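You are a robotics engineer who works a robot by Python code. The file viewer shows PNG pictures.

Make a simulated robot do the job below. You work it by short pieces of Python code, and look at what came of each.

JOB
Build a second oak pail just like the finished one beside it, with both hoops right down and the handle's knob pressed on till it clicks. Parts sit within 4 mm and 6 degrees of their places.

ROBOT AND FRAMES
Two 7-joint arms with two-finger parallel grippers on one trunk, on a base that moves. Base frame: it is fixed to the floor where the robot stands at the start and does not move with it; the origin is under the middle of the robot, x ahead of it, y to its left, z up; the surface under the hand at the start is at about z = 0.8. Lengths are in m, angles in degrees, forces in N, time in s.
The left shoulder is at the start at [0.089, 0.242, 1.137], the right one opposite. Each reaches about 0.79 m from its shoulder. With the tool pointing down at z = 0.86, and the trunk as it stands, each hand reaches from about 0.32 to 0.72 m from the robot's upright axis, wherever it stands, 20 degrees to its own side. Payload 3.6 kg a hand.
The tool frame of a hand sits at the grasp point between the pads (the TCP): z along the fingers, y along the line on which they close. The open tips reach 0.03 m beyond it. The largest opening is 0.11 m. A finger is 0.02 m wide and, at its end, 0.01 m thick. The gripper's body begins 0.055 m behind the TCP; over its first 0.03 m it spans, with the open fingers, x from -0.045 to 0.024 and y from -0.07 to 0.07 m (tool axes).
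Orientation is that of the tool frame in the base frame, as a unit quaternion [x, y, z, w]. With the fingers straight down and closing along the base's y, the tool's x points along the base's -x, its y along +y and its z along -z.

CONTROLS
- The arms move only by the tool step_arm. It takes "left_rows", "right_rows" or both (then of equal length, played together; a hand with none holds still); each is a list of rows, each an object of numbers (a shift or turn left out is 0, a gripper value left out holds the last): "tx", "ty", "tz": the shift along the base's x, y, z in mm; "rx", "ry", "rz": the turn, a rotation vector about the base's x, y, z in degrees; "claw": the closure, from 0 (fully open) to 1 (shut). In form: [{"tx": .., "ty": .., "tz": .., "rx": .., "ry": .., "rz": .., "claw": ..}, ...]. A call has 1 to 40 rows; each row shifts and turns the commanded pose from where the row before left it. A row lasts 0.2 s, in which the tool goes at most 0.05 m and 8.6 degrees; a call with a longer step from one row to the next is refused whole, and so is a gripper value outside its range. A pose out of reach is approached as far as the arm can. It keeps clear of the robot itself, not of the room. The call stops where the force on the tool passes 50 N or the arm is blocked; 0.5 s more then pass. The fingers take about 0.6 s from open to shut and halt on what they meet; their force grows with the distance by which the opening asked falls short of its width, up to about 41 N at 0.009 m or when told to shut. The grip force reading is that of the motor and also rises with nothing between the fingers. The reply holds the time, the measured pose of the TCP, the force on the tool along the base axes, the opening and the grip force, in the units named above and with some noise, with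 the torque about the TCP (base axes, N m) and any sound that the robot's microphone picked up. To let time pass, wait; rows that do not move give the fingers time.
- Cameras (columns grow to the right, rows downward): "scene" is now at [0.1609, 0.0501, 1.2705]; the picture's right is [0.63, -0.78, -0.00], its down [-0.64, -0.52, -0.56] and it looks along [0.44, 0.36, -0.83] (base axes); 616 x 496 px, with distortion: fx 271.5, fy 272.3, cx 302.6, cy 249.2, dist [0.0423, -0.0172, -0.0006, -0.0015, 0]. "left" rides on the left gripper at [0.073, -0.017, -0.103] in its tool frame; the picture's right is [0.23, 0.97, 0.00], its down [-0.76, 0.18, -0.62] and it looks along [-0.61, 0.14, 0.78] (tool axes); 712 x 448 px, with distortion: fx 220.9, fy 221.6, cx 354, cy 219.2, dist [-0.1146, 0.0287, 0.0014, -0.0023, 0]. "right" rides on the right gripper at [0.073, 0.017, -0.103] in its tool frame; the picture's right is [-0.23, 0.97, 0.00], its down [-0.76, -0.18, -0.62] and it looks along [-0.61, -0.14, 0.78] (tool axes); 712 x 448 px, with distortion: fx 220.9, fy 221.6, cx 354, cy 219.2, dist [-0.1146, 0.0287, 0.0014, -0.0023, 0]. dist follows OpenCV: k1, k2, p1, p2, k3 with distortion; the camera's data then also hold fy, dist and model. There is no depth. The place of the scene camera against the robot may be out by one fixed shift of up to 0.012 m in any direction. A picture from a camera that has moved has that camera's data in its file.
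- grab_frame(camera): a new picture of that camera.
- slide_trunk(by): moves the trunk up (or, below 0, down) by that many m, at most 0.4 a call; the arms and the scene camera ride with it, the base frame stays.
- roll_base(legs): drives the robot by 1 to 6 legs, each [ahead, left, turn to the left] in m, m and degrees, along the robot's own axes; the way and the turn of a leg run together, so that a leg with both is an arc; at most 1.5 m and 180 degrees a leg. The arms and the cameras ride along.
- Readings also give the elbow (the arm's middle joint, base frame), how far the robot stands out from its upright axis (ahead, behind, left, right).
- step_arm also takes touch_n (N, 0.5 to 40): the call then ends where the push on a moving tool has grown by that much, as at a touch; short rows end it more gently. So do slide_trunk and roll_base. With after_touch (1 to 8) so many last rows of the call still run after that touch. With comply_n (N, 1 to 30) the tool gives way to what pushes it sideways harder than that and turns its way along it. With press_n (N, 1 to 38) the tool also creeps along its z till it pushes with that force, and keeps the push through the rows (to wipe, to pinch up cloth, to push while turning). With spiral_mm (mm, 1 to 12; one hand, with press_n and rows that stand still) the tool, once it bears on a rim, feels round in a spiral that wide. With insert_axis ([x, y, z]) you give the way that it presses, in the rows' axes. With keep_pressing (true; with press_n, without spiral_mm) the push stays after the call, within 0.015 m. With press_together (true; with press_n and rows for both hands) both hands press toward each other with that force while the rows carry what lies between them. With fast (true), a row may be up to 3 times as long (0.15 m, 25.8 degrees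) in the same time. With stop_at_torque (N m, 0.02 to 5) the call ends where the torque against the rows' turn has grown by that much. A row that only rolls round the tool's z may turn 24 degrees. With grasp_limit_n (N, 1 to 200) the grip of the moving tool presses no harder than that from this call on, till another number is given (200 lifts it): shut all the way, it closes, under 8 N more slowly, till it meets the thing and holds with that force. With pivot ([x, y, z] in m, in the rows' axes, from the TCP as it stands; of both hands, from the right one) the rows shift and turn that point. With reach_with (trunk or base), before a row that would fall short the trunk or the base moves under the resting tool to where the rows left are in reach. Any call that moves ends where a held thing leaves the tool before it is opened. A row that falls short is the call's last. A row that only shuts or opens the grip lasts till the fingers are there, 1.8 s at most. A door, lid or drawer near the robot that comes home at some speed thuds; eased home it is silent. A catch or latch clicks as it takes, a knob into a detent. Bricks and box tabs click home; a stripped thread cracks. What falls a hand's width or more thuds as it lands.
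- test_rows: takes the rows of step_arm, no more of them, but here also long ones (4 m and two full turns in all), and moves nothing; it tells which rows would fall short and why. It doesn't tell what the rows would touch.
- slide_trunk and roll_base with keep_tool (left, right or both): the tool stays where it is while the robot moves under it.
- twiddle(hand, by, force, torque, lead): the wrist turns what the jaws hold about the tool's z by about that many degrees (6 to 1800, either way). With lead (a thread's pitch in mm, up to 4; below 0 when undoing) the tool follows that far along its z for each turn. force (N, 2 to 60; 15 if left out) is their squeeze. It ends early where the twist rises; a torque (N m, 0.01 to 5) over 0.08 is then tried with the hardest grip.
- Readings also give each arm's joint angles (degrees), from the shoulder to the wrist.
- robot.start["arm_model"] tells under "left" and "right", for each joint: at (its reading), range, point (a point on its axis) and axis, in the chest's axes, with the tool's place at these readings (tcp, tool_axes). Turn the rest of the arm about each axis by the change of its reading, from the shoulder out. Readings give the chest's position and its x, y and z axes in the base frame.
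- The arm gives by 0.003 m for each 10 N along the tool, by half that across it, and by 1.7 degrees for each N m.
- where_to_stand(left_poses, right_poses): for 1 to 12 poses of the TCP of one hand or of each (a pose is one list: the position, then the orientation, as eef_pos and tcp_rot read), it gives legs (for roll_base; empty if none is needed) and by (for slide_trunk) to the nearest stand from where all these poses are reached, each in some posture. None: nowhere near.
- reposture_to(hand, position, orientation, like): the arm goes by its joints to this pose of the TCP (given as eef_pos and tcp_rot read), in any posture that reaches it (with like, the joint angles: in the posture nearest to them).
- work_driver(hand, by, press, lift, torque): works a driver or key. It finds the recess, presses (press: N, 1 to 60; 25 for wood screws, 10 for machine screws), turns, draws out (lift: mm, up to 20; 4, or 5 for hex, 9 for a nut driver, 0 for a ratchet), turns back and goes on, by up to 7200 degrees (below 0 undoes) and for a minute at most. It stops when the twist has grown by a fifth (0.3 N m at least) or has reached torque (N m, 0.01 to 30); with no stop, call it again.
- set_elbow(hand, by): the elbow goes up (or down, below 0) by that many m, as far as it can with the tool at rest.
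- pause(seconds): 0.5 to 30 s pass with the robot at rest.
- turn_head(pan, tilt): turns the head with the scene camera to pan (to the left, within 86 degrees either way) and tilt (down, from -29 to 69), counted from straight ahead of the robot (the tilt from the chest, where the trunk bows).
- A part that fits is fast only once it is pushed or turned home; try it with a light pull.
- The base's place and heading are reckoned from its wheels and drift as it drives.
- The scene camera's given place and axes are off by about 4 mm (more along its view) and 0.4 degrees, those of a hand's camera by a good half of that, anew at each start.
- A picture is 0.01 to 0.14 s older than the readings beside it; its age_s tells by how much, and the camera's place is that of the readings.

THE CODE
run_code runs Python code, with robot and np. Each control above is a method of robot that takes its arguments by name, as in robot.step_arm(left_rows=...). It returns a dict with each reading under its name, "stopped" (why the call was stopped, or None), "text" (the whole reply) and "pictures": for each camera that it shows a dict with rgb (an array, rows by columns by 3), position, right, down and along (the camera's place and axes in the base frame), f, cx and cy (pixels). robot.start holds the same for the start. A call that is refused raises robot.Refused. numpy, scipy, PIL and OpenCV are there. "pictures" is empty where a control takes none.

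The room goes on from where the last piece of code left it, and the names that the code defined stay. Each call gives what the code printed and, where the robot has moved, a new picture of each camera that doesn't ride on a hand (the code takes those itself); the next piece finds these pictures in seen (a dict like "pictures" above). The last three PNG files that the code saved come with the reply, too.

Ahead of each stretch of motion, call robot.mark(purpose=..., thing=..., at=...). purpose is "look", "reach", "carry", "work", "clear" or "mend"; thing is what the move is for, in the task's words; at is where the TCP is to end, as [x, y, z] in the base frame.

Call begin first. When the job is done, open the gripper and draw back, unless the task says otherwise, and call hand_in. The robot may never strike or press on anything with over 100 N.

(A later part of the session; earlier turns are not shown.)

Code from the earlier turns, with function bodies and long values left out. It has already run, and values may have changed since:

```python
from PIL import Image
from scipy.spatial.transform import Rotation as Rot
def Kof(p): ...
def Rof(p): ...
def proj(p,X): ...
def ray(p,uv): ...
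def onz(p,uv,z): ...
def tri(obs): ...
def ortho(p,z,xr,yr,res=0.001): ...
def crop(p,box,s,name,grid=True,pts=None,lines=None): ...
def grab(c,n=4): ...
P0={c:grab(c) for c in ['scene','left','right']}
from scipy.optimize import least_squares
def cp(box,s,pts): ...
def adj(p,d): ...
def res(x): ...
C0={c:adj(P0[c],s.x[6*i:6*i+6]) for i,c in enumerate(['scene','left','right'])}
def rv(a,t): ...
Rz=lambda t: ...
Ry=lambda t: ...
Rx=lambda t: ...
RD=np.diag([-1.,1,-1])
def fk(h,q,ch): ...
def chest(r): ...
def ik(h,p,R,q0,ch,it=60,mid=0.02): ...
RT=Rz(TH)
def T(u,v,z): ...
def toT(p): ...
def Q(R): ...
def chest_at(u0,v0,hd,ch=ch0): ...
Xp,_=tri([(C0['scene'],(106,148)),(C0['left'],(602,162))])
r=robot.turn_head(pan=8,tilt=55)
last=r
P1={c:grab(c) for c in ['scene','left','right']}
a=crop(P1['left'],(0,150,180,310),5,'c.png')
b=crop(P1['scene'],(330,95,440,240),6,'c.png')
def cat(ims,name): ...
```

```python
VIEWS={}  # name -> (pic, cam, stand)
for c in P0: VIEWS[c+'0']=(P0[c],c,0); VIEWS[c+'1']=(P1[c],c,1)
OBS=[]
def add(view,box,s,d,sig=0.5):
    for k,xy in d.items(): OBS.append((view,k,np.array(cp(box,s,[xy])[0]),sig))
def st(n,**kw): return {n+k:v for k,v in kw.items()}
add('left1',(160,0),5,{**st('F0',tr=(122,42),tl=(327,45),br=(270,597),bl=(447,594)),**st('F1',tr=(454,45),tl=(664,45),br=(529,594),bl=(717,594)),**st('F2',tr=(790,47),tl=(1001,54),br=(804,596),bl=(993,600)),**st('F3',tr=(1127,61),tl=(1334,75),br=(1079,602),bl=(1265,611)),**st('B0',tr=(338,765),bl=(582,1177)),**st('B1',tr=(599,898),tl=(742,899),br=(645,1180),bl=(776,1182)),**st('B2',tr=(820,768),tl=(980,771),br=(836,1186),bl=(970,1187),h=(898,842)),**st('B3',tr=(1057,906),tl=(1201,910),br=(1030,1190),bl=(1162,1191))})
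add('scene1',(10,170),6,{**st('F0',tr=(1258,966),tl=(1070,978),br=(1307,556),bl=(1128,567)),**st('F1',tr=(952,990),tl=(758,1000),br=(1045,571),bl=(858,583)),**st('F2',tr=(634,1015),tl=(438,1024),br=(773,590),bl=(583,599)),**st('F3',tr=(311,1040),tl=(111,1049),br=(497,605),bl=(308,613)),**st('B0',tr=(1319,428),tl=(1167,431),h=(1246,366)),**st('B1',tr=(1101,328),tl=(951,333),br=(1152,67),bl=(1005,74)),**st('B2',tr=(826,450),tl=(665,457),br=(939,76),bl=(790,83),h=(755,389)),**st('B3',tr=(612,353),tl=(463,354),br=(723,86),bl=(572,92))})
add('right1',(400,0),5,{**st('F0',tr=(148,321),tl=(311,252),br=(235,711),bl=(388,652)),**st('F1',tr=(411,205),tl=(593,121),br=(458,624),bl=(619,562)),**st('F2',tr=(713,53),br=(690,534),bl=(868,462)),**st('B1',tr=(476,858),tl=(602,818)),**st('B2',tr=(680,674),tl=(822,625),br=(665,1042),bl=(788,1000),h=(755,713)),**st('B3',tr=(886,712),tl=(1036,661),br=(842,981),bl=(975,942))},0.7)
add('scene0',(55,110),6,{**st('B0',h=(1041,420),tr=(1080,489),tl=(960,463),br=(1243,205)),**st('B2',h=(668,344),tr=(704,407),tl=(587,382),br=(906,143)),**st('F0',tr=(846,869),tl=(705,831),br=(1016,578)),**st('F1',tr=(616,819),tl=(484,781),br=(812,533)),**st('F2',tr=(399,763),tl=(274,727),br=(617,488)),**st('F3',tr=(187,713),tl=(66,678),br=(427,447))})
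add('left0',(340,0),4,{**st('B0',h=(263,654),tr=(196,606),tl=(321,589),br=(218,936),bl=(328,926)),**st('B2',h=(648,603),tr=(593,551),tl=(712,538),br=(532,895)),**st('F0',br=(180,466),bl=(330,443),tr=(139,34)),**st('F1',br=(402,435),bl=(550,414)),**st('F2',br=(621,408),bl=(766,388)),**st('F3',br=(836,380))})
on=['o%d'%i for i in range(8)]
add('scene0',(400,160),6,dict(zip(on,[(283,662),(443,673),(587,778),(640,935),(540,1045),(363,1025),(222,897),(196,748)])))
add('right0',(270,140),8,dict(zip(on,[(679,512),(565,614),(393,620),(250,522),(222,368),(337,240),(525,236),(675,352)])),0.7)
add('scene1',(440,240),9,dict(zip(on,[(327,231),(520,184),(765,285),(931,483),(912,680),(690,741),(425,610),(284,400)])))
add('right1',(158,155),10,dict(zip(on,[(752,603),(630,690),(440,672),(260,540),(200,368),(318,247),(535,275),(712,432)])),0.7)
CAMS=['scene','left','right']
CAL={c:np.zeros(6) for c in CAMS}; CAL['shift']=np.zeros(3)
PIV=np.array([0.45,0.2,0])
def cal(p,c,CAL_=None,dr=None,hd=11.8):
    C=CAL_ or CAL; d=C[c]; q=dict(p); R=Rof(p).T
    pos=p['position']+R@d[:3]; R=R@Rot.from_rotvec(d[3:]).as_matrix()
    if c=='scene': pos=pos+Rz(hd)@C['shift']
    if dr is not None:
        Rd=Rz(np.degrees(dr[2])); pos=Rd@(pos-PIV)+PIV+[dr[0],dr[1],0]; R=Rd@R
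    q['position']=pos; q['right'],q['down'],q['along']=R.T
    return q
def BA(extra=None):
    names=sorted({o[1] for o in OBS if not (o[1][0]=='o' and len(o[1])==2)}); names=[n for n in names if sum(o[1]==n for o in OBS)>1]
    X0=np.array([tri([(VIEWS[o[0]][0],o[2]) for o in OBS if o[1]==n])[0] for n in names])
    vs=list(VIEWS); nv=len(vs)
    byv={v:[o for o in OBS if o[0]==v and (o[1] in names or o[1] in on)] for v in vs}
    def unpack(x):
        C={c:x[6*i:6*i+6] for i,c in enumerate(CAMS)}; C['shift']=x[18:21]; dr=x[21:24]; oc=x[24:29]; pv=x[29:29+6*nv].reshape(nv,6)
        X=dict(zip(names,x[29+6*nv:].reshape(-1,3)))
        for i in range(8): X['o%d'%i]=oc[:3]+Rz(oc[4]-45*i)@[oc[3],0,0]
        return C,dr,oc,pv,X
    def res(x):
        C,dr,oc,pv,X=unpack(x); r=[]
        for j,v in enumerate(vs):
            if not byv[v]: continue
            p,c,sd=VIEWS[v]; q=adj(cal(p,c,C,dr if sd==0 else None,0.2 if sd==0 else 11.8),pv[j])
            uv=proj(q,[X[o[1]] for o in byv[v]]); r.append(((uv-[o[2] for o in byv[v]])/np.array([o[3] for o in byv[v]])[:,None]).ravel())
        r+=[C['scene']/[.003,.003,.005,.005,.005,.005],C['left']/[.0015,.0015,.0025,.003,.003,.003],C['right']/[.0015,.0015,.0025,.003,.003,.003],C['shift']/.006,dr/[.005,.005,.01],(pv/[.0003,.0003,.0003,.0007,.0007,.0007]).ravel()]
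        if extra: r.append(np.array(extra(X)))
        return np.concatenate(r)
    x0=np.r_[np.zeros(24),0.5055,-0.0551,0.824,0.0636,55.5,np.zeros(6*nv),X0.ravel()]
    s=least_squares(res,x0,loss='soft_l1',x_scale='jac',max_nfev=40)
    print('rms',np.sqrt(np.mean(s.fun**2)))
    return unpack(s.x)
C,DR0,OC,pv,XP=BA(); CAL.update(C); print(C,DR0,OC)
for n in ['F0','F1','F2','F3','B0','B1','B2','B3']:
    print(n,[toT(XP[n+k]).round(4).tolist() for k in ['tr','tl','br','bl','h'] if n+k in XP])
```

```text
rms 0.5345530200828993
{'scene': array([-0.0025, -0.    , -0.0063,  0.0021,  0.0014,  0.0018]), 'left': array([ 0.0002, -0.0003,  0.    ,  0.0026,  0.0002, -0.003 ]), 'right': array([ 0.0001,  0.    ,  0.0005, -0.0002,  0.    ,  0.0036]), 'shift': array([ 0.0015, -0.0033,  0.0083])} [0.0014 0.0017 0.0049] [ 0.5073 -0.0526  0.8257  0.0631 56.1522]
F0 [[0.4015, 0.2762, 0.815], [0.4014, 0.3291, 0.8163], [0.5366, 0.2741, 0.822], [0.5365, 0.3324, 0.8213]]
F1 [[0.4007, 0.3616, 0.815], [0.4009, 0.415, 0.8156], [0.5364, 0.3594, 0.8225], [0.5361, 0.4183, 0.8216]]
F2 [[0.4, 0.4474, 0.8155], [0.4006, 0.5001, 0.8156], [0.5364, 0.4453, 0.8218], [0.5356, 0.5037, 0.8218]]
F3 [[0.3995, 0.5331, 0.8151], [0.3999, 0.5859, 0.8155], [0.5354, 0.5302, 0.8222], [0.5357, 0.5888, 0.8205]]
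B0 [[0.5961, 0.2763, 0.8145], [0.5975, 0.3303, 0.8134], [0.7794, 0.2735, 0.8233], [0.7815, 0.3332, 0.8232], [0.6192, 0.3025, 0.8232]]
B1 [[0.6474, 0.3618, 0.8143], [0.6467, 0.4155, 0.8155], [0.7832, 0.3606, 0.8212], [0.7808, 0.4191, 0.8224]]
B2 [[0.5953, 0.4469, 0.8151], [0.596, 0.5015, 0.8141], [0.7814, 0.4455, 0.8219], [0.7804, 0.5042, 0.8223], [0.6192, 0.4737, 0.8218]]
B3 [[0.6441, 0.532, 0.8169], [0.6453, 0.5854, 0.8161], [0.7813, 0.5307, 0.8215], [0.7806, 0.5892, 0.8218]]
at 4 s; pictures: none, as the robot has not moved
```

```python
def V(v):
    p,c,sd=VIEWS[v]; return cal(p,c,None,DR0 if sd==0 else None,0.2 if sd==0 else 11.8)
def circ(c,r,z,n=90,a0=0,a1=360):
    a=np.radians(np.linspace(a0,a1,n)); return np.c_[c[0]+r*np.cos(a),c[1]+r*np.sin(a),np.full(n,z)]
from scipy.ndimage import map_coordinates, gaussian_filter1d
def edges(p,X,Xn,chan,sign,w=3.0,minc=4):
    # X model pts, Xn slightly displaced (outward); returns found pixel, normal, ok
    uv=proj(p,X); tn=np.gradient(uv,axis=0); nn=np.c_[tn[:,1],-tn[:,0]]; nn/=np.linalg.norm(nn,axis=1,keepdims=True)+1e-9
    nn*=np.sign(np.sum(nn*(proj(p,Xn)-uv),1))[:,None]
    img=p['rgb'].astype(float)@np.array(chan); s=np.arange(-w,w+.01,0.1)
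    pts=uv[:,None,:]+s[None,:,None]*nn[:,None,:]
    pr=map_coordinates(img,[pts[...,1],pts[...,0]],order=3,mode='nearest')
    g=gaussian_filter1d(pr,4,axis=1,order=1)*10; g=np.abs(g) if sign==0 else g*sign
    k=g.argmax(1); H,W=img.shape
    ok=(g.max(1)>minc)&(k>5)&(k<len(s)-6)&(uv[:,0]>3)&(uv[:,0]<W-3)&(uv[:,1]>3)&(uv[:,1]<H-3)
    return uv+s[k][:,None]*nn,nn,ok
cB=OC[:2].copy()
par=np.array([cB[0],cB[1],0.826,0.079,0.087])
vs=['scene0','scene1','right0','right1','left0']
for it in range(4):
    E=[]
    for v in vs:
        p=V(v)
        E.append((p,3,edges(p,circ(par,par[3],par[2]),circ(par,par[3]+.001,par[2]),[1,0,0],1)))
        e=edges(p,circ(par,par[4],par[2]),circ(par,par[4]+.001,par[2]),[1,0,0],-1); E.append((p,4,e))
    f=lambda x: np.concatenate([np.sum((proj(p,circ(x,x[j],x[2]))-e[0])*e[1],1)[e[2]] for p,j,e in E])
    s=least_squares(f,par,loss='soft_l1',f_scale=0.3,x_scale=0.001); par=s.x
print(par,np.std(s.fun))
def octa(c,r,z,a): return np.array([[c[0],c[1],z]+Rz(a-45*i)@[r,0,0] for i in range(9)])
Ls=[circ(par,par[3],par[2]),circ(par,par[4],par[2]),circ(par,par[4],0.797),octa(OC,OC[3],OC[2],OC[4])]
a=crop(V('scene1'),(440,240,570,345),6,'a.png',lines=Ls);b=crop(V('left0'),(0,35,150,185),5,'a.png',lines=Ls);cat([a,b],'a.png')
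a=crop(V('scene0'),(405,245,535,360),6,'b.png',lines=Ls);b=crop(V('right0'),(275,140,380,235),7,'b.png',lines=Ls);cat([a,b],'b.png')
crop(V('left0'),(0,35,150,185),7,'c.png')
```

```text
[ 0.5089 -0.0533  0.8261  0.0783  0.087 ] 0.4581637023436085
at 4 s; pictures: a.png, b.png, c.png
```

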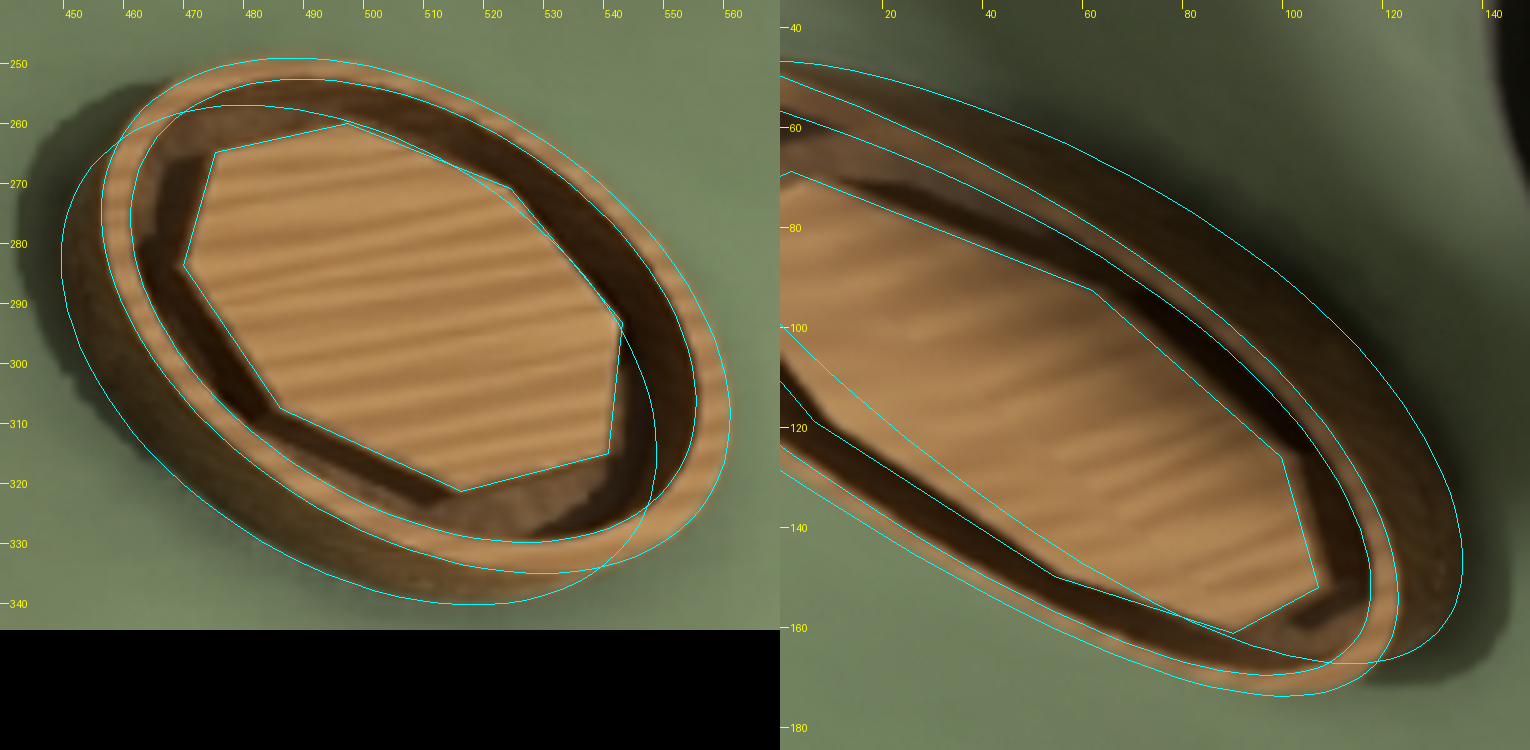

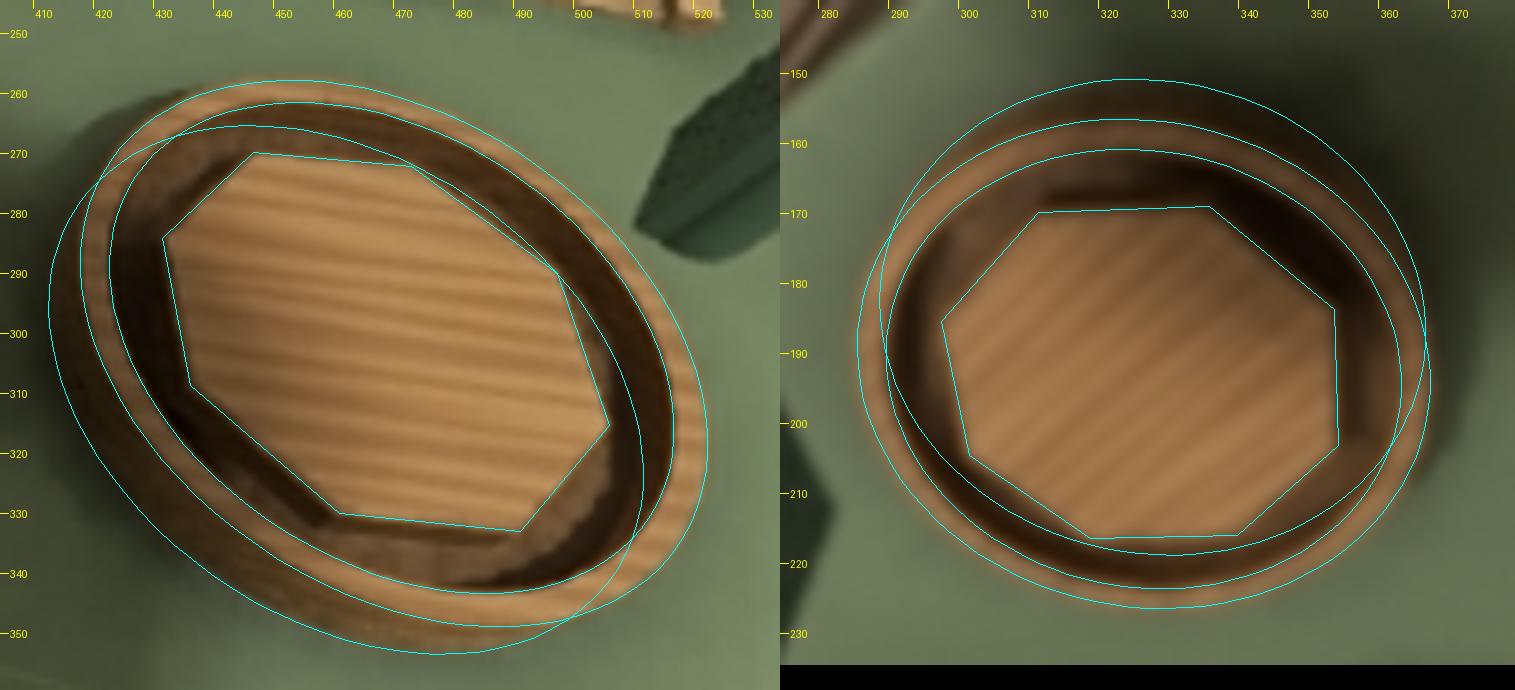

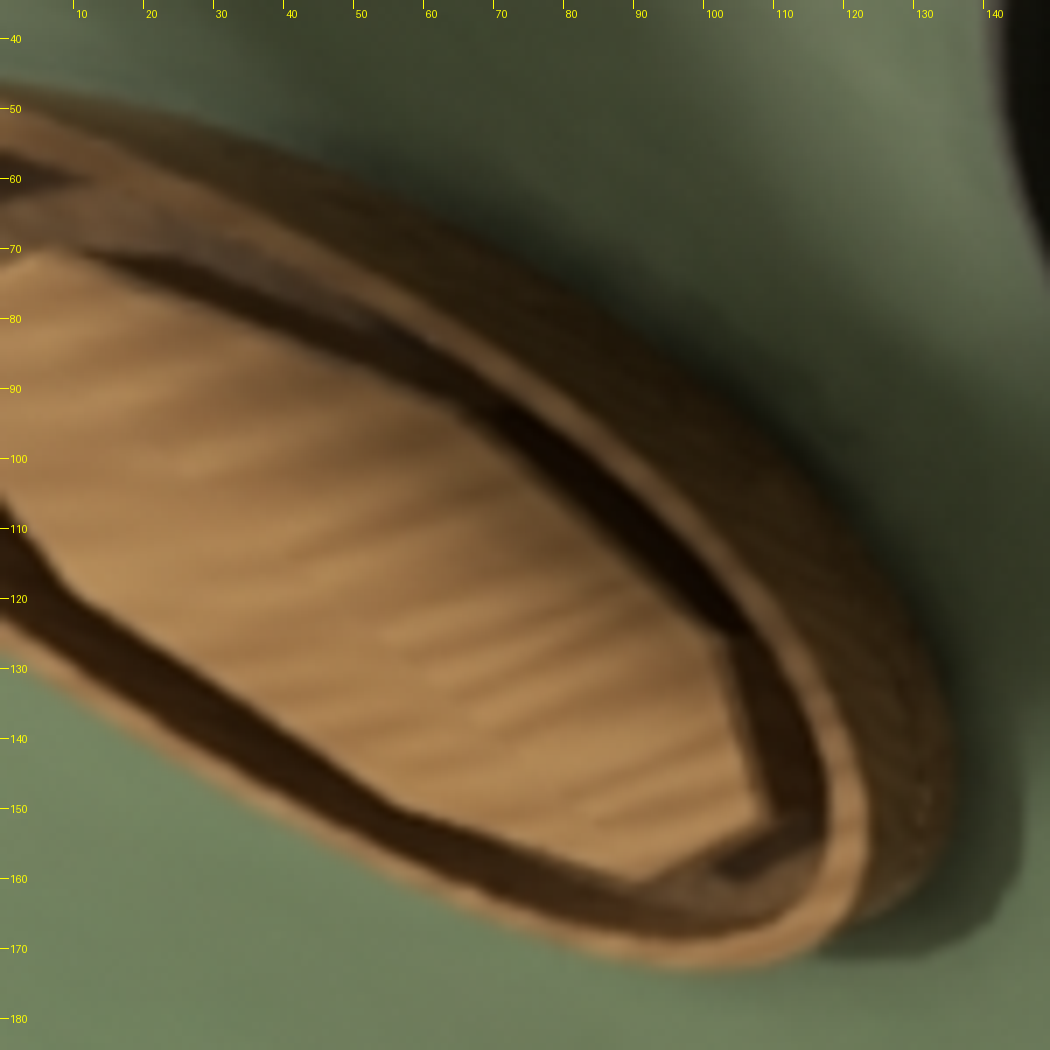

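```python
from scipy.spatial.transform import Slerp
ch1=chest(last)
def pose(r,h): return np.array(r[h+'_eef_pos']),Rot.from_quat(r[h+'_tcp_rot']).as_matrix()
def interp(A,B,s):
    w=Rot.from_matrix(B[1]@A[1].T).as_rotvec()
    return A[0]+(B[0]-A[0])*s, Rot.from_rotvec(w*s).as_matrix()@A[1]
def sim(h,W,q,ch,n=8):
    out=[]
    for A,B in zip(W[:-1],W[1:]):
        mm=999;ee=0
        for s in np.linspace(0,1,n+1)[1:]:
            q,e,m,el=ik(h,*interp(A,B,s),q,ch,it=30); mm=min(mm,m); ee=max(ee,e)
        out.append((q.round().astype(int).tolist(),round(ee,3),round(mm),toT(el).round(2).tolist()))
    return out
def hand_frames(yaw,tilt):
    RL=RT@Rz(yaw)@Ry(tilt)@RD
    a=RL[:,0]; n=-RL[:,2]
    RR=np.c_[np.cross(n,-a),n,-a]
    return RL,RR,a,n
for H in [(0.52,0.22,1.0),(0.55,0.28,1.0),(0.48,0.15,1.0)]:
  for yaw,tilt in [(90,45),(60,45),(60,60),(90,70)]:
    RL,RR,a,n=hand_frames(yaw,tilt); Hp=T(*H)
    o=sim('left',[pose(last,'left'),(T(0.46,0.303,0.833),RT@RD),(Hp,RL)],last['left_joint angles'],ch1)
    o2=sim('right',[pose(last,'right'),(Hp+a*0.16,RR),(Hp+a*0.065,RR)],last['right_joint angles'],ch1)
    print(H,yaw,tilt,'\n  L',o[-1],'\n  R',o2[0],o2[1])
print(o[0])
```

```text
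(0.52, 0.22, 1.0) 90 45 
  L ([98, 65, -87, 126, 121, -57, 171], np.float64(0.001), 1, [0.4, 0.62, 1.13]) 
  R ([100, 25, -68, 98, 137, -84, 86], np.float64(0.0), 10, [0.37, -0.25, 1.14]) ([91, 15, -70, 97, 121, -79, 89], np.float64(0.0), 29, [0.39, -0.2, 1.09])
(0.52, 0.22, 1.0) 60 45 
  L ([88, 55, -75, 109, 148, -86, 145], np.float64(0.0), 16, [0.44, 0.58, 1.1]) 
  R ([118, 32, -85, 125, 106, -61, 136], np.float64(0.0), 12, [0.34, -0.28, 1.22]) ([107, 19, -88, 117, 90, -60, 140], np.float64(0.0), 20, [0.38, -0.22, 1.17])
(0.52, 0.22, 1.0) 60 60 
  L ([78, 56, -68, 106, 157, -82, 134], np.float64(0.0), 7, [0.42, 0.59, 1.07]) 
  R ([126, 18, -86, 107, 128, -78, 134], np.float64(0.0), 9, [0.36, -0.21, 1.27]) ([117, 10, -91, 104, 113, -71, 136], np.float64(0.0), 33, [0.39, -0.17, 1.22])
(0.52, 0.22, 1.0) 90 70 
  L ([61, 69, -59, 124, 135, -40, 136], np.float64(0.0), 16, [0.36, 0.64, 1.06]) 
  R ([119, 5, -78, 80, 147, -106, 102], np.float64(0.0), 7, [0.39, -0.14, 1.24]) ([107, 1, -79, 84, 132, -100, 103], np.float64(0.0), 19, [0.41, -0.13, 1.18])
(0.55, 0.28, 1.0) 90 45 
  L ([82, 71, -69, 119, 131, -69, 161], np.float64(0.0), 11, [0.37, 0.64, 1.11]) 
  R ([100, 13, -69, 86, 133, -84, 86], np.float64(0.0), 11, [0.4, -0.19, 1.14]) ([91, 3, -69, 83, 119, -80, 87], np.float64(0.0), 26, [0.41, -0.14, 1.09])
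(0.55, 0.28, 1.0) 60 45 
  L ([88, 61, -74, 102, 155, -95, 139], np.float64(0.0), 9, [0.42, 0.6, 1.11]) 
  R ([118, 19, -86, 114, 103, -61, 138], np.float64(0.0), 12, [0.37, -0.22, 1.23]) ([107, 7, -88, 103, 90, -59, 138], np.float64(0.0), 30, [0.4, -0.16, 1.17])
(0.55, 0.28, 1.0) 60 60 
  L ([72, 59, -58, 97, 163, -98, 134], np.float64(0.007), 1, [0.41, 0.6, 1.06]) 
  R ([125, 6, -85, 94, 126, -79, 133], np.float64(0.0), 9, [0.38, -0.15, 1.27]) ([114, -2, -89, 88, 113, -74, 132], np.float64(0.0), 21, [0.4, -0.11, 1.21])
(0.55, 0.28, 1.0) 90 70 
  L ([59, 75, -56, 116, 154, -51, 123], np.float64(0.0), 10, [0.34, 0.66, 1.08]) 
  R ([119, -9, -76, 60, 145, -110, 99], np.float64(0.0), 7, [0.4, -0.07, 1.24]) ([106, -13, -76, 64, 129, -103, 99], np.float64(0.0), 10, [0.41, -0.05, 1.17])
(0.48, 0.15, 1.0) 90 45 
  L ([140, 41, -136, 131, 117, -17, 171], np.float64(0.014), 1, [0.44, 0.53, 1.28]) 
  R ([100, 40, -68, 109, 144, -85, 84], np.float64(0.0), 10, [0.32, -0.31, 1.14]) ([90, 30, -69, 111, 126, -78, 89], np.float64(0.0), 23, [0.35, -0.27, 1.1])
(0.48, 0.15, 1.0) 60 45 
  L ([90, 46, -76, 115, 137, -76, 155], np.float64(0.0), 15, [0.46, 0.54, 1.1]) 
  R ([118, 48, -82, 136, 113, -63, 130], np.float64(0.0), 8, [0.27, -0.34, 1.21]) ([107, 34, -87, 131, 92, -60, 139], np.float64(0.0), 8, [0.34, -0.29, 1.17])
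(0.48, 0.15, 1.0) 60 60 
  L ([78, 48, -69, 113, 145, -71, 142], np.float64(0.0), 16, [0.45, 0.56, 1.06]) 
  R ([128, 33, -85, 121, 131, -79, 133], np.float64(0.0), 9, [0.31, -0.28, 1.27]) ([119, 24, -91, 120, 113, -71, 137], np.float64(0.0), 23, [0.36, -0.24, 1.23])
(0.48, 0.15, 1.0) 90 70 
  L ([66, 59, -66, 132, 103, -33, 165], np.float64(0.0), 7, [0.4, 0.61, 1.04]) 
  R ([121, 20, -79, 97, 150, -104, 103], np.float64(0.0), 7, [0.36, -0.22, 1.25]) ([110, 16, -81, 103, 134, -96, 105], np.float64(0.0), 16, [0.39, -0.21, 1.19])
([69, 55, -79, 132, 101, -109, 121], np.float64(0.0), 10, [0.41, 0.59, 1.04])
at 4 s; pictures: none, as the robot has not moved
```

```python
def ang(Ra,Rb): return np.degrees(np.linalg.norm(Rot.from_matrix(Rb@Ra.T).as_rotvec()))
def dense(W,blend=0.04):
    D=[W[0]]; cur=W[0]
    for i in range(1,len(W)):
        if i<len(W)-1:
            l0=np.linalg.norm(W[i][0]-W[i-1][0]); l1=np.linalg.norm(W[i+1][0]-W[i][0])
            A=interp(W[i],W[i-1],min(0.45,blend/max(l0,1e-6))); B=interp(W[i],W[i+1],min(0.45,blend/max(l1,1e-6)))
            D+=[interp(cur,A,s) for s in np.linspace(0,1,21)[1:]]
            D+=[interp(interp(A,W[i],s),interp(W[i],B,s),s) for s in np.linspace(0,1,13)[1:]]; cur=B
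        else: D+=[interp(cur,W[i],s) for s in np.linspace(0,1,21)[1:]]
    return D
def costs(D,v,w): return np.r_[0,np.cumsum([max(np.linalg.norm(b[0]-a[0])/v,ang(a[1],b[1])/w)+1e-9 for a,b in zip(D[:-1],D[1:])])]
def sample(D,c,N):
    wt=np.ones(N)
    if N>=3: wt[0]=wt[-1]=0.5
    ss=np.r_[0,np.cumsum(wt)]/wt.sum()*c[-1]; out=[]
    for s in ss:
        i=min(max(np.searchsorted(c,s)-1,0),len(D)-2); out.append(interp(D[i],D[i+1],(s-c[i])/(c[i+1]-c[i])))
    return out
def torows(S):
    rows=[]
    for a,b in zip(S[:-1],S[1:]):
        d=(b[0]-a[0])*1000; w=np.degrees(Rot.from_matrix(b[1]@a[1].T).as_rotvec())
        rows.append(dict(zip(['tx','ty','tz','rx','ry','rz'],[float(x) for x in np.r_[d,w]])))
    return rows
def claw(w): return float(np.clip(1-w/0.11,0,1))
def plan(left=None,right=None,lw=None,rw=None,v=0.045,w=8.2,blend=0.04,gat=0):
    D={}
    for h,W in [('left',left),('right',right)]:
        if W: d=dense([pose(last,h)]+[(np.array(p,float),R) for p,R in W],blend); D[h]=(d,costs(d,v,w))
    tot=max(c[-1] for d,c in D.values()); N=int(np.ceil(tot)); N=N+1 if N>=2 else max(N,1)
    out={}
    for h,(d,c) in D.items():
        rows=torows(sample(d,c,N)); g=lw if h=='left' else rw
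        if g is not None: rows[min(int(gat*N),N-1)]['claw']=claw(g)
        out[h+'_rows']=rows
    return out
def brief(r,hs=('left','right')):
    print('t',r['t'],'stopped:',r['stopped'],[l for l in r['text'].split('\n') if l.split(':')[0] not in robot.start])
    for h in hs:
        print(' ',h,'T',toT(r[h+'_eef_pos']).round(4),'F',r[h+'_ft_force'],'M',r[h+'_torque'],'w',r[h+'_grip_width'],r[h+'_gripper_force'],'q',np.round(r[h+'_joint angles']).astype(int).tolist())
def step(quiet=False,**kw):
    global last
    n=max(len(kw.get('left_rows',[])),len(kw.get('right_rows',[])))
    for i in range(0,n,40):
        k=dict(kw)
        for h in ['left_rows','right_rows']:
            if h in k: k[h]=k[h][i:i+40]
        last=robot.step_arm(**k)
        if last['stopped']: break
    if not quiet or last['stopped']: brief(last)
    return last
def go(left=None,right=None,lw=None,rw=None,v=0.045,w=8.2,blend=0.04,gat=0,**kw):
    r=step(**plan(left,right,lw,rw,v,w,blend,gat),**kw)
    for h,W in [('left',left),('right',right)]:
        if W: p,R=pose(r,h); print('  err',h,((p-W[-1][0])*1000).round(1),np.degrees(Rot.from_matrix(R@W[-1][1].T).as_rotvec()).round(2))
    return r
def mark(purpose,thing,at): robot.mark(purpose=purpose,thing=thing,at=[float(x) for x in at])
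def look(tag,cams=CAMS,sd=1,n=4):
    for c in cams: VIEWS[c+tag]=(grab(c,n),c,sd)
    STATE[tag]=last
STATE={}
def full(v,name,s=2,**kw):
    p=V(v); return crop(p,(0,0,p['rgb'].shape[1],p['rgb'].shape[0]),s,name,grid=False,**kw)
Hp=T(0.54,0.26,1.0); RLH,RRH,aH,nH=hand_frames(75,48)
LW=[(T(0.4615,0.303,0.875),RT@RD)]; RW=[(Hp+aH*0.15,RRH)]
print(robot.test_rows(**plan(LW,RW))['text'])
mark('reach','stave',LW[-1][0])
go(LW,RW,lw=0.076,rw=0.04)
print(last['text'])
look('2'); full('scene2','a.png'); full('left2','b.png'); full('right2','c.png')
```

```text
every row is in reach
t 5.8 stopped: None ["left joints allow a turn about the tool's z of: [320.0, -50.0]", "right joints allow a turn about the tool's z of: [100.0, -300.0]"]
  left T [0.4622 0.3029 0.8748] F [0.2, 0.5, -1.3] M [0.0, -0.01, -0.01] w 0.076 0.1 q [72, 56, -73, 134, 112, -118, 126]
  right T [0.5144 0.1624 1.1117] F [-0.2, 0.6, 0.7] M [-0.04, 0.02, 0.02] w 0.0403 0.1 q [114, 20, -84, 104, 124, -65, 106]
  err left [ 0.7  0.2 -0.2] [-0.14  0.09  0.02]
  err right [ 0.6 -0.5  0.2] [-0.07 -0.19 -0.14]
t: 5.8
left_eef_pos: [0.3047, 0.461, 0.8748]
left_tcp_rot: [-0.202, 0.979, -0.001, -0.001]
left_ft_force: [0.2, 0.5, -1.3]
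left_torque: [0.0, -0.01, -0.01]
left_grip_width: 0.076
left_gripper_force: 0.1
left_joint angles: [71.5, 55.8, -72.8, 134.3, 112.5, -117.5, 126.0]
left_elbow: [0.1494, 0.7067, 1.0473]
right_eef_pos: [0.4082, 0.3526, 1.1117]
right_tcp_rot: [-0.067, 0.932, 0.357, -0.024]
right_ft_force: [-0.2, 0.6, 0.7]
right_torque: [-0.04, 0.02, 0.02]
right_grip_width: 0.0403
right_gripper_force: 0.1
right_joint angles: [114.5, 20.2, -83.9, 103.6, 123.6, -64.9, 105.9]
right_elbow: [0.4296, -0.0609, 1.2112]
left joints allow a turn about the tool's z of: [320.0, -50.0]
right joints allow a turn about the tool's z of: [100.0, -300.0]
trunk travel left (down, up): [-0.254, 0.509]
robot x, y, heading: [-0.0057, 0.1762, 11.8]
stands out: [0.488, 0.299, 0.552, 0.378]
chest position: [0.0581, 0.192, 1.1404]
chest axes: [[0.9601, 0.2022, -0.193], [-0.2061, 0.9785, -0.0001], [0.1888, 0.0399, 0.9812]]
head pan, tilt: [8.0, 55.1]
at 6 s; pictures: scene, a.png, b.png, c.png
```

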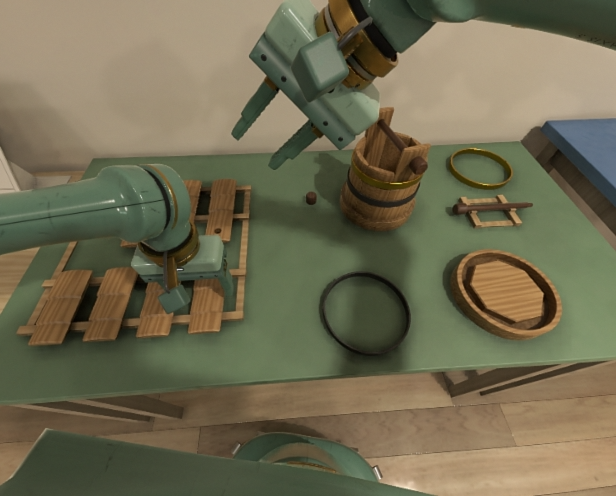

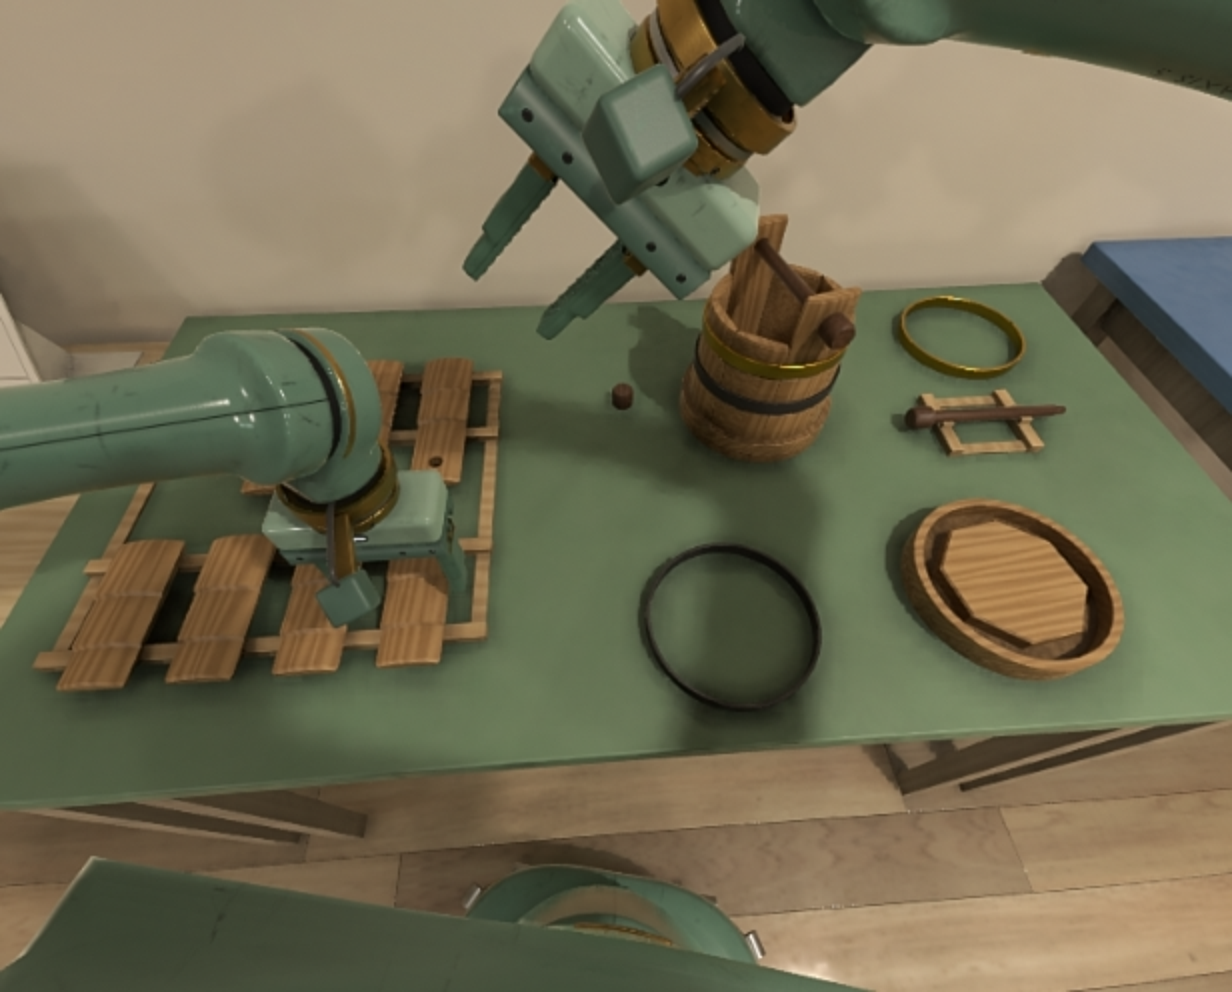

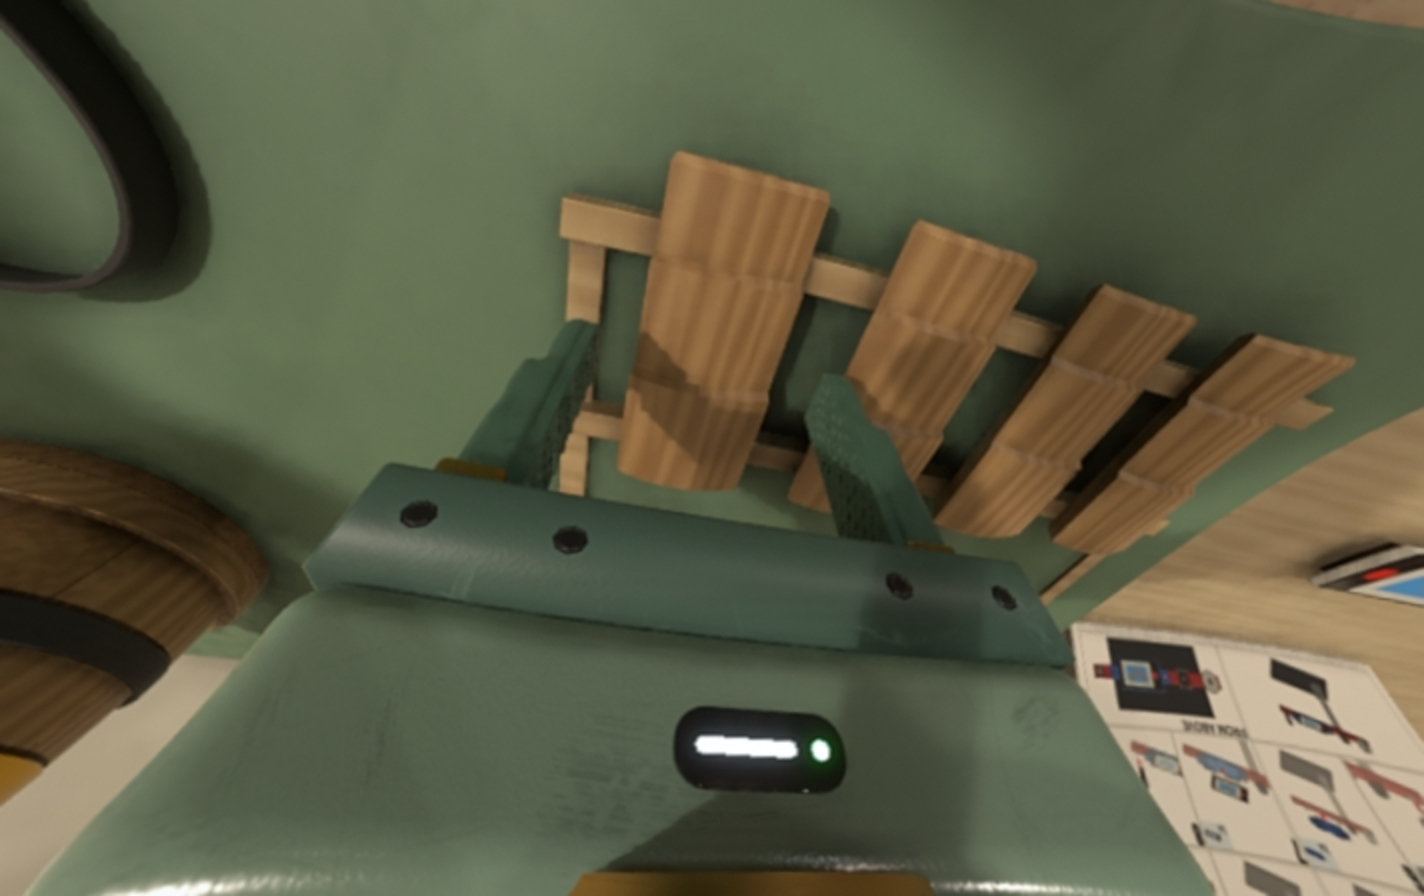

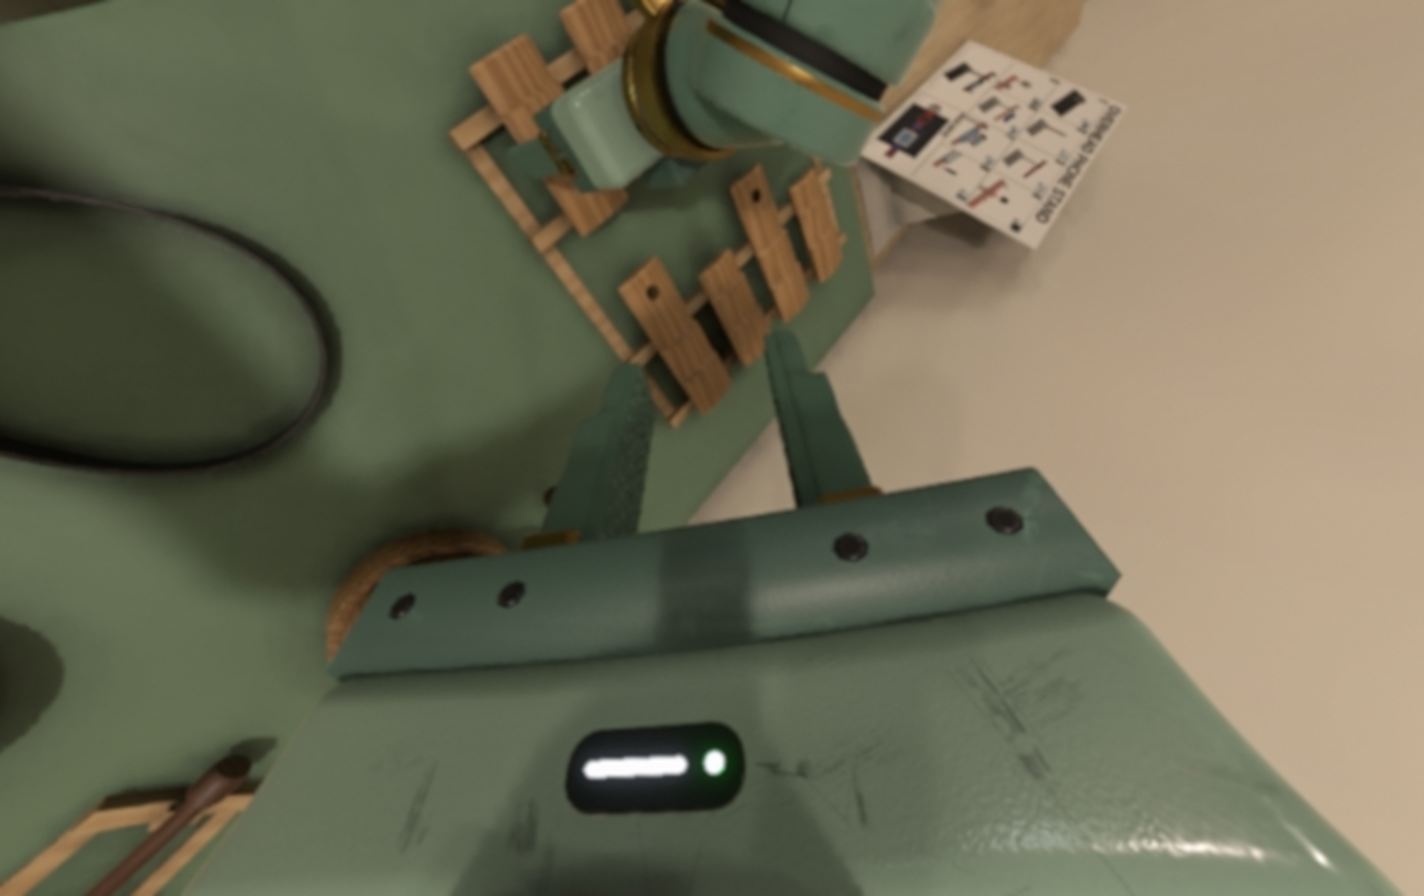

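```python
# stave model: local x=tangent, y=outward (0 at flat inner face), z=up from its foot
SM=dict(ap=0.060,R=[0.0777,0.0742,0.0707],z=[0.055,0.100],gap=0.0005)
def stave_lines(o,R,Ln=0.135,SM=SM):
    ap=SM['ap']; Ls=[]; hw0=ap*np.tan(np.pi/8)-SM['gap']; E=[]
    zs=[(0,0),(SM['z'][0]-.001,0),(SM['z'][0]+.001,1),(SM['z'][1]-.001,1),(SM['z'][1]+.001,2),(Ln,2)]
    for z,k in zs:
        r=SM['R'][k]; am=np.pi/8-SM['gap']/r; a=np.linspace(-am,am,13)
        arc=np.c_[r*np.sin(a),r*np.cos(a)-ap,np.full(13,z)]; E.append(arc[[0,-1]])
        if z in (0,Ln): arc=np.vstack([[-hw0,0,z],arc,[hw0,0,z],[-hw0,0,z]])
        Ls.append(arc)
    E=np.array(E); Ls+=[E[:,0],E[:,1]]+[np.c_[np.full(9,s*hw0),np.zeros(9),np.linspace(0,Ln,9)] for s in (-1,1)]
    return [L@R.T+o for L in Ls]
def SR(n,a): return np.c_[np.cross(n,a),n,a]
Rlie=SR(np.array([0,0,1.]),T(-1,0,0))
def finger_lines(r,h):
    p,R=pose(r,h); w=r[h+'_grip_width']/2
    return [np.array([[.01,s*w,-.03],[.01,s*w,0],[.01,s*w,.03],[-.01,s*w,.03],[-.01,s*w,0],[-.01,s*w,-.03]])@R.T+p for s in (-1,1)]
Ls=stave_lines(T(0.5365,0.303,0.810),Rlie)+stave_lines(T(0.5363,0.3886,0.810),Rlie)+stave_lines(T(0.536,0.4742,0.810),Rlie)+finger_lines(last,'left')
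crop(V('left2'),(260,60,620,280),4,'a.png',lines=Ls)
crop(V('left2'),(260,60,690,290),4,'b.png')
a=crop(V('scene2'),(330,95,440,240),7,'c.png'); b=crop(V('right2'),(215,0,440,230),4,'c.png',pts=list(XP.values()),lines=finger_lines(last,'right')); cat([a,b],'c.png')
```

```text
at 6 s; pictures: a.png, b.png, c.png
```

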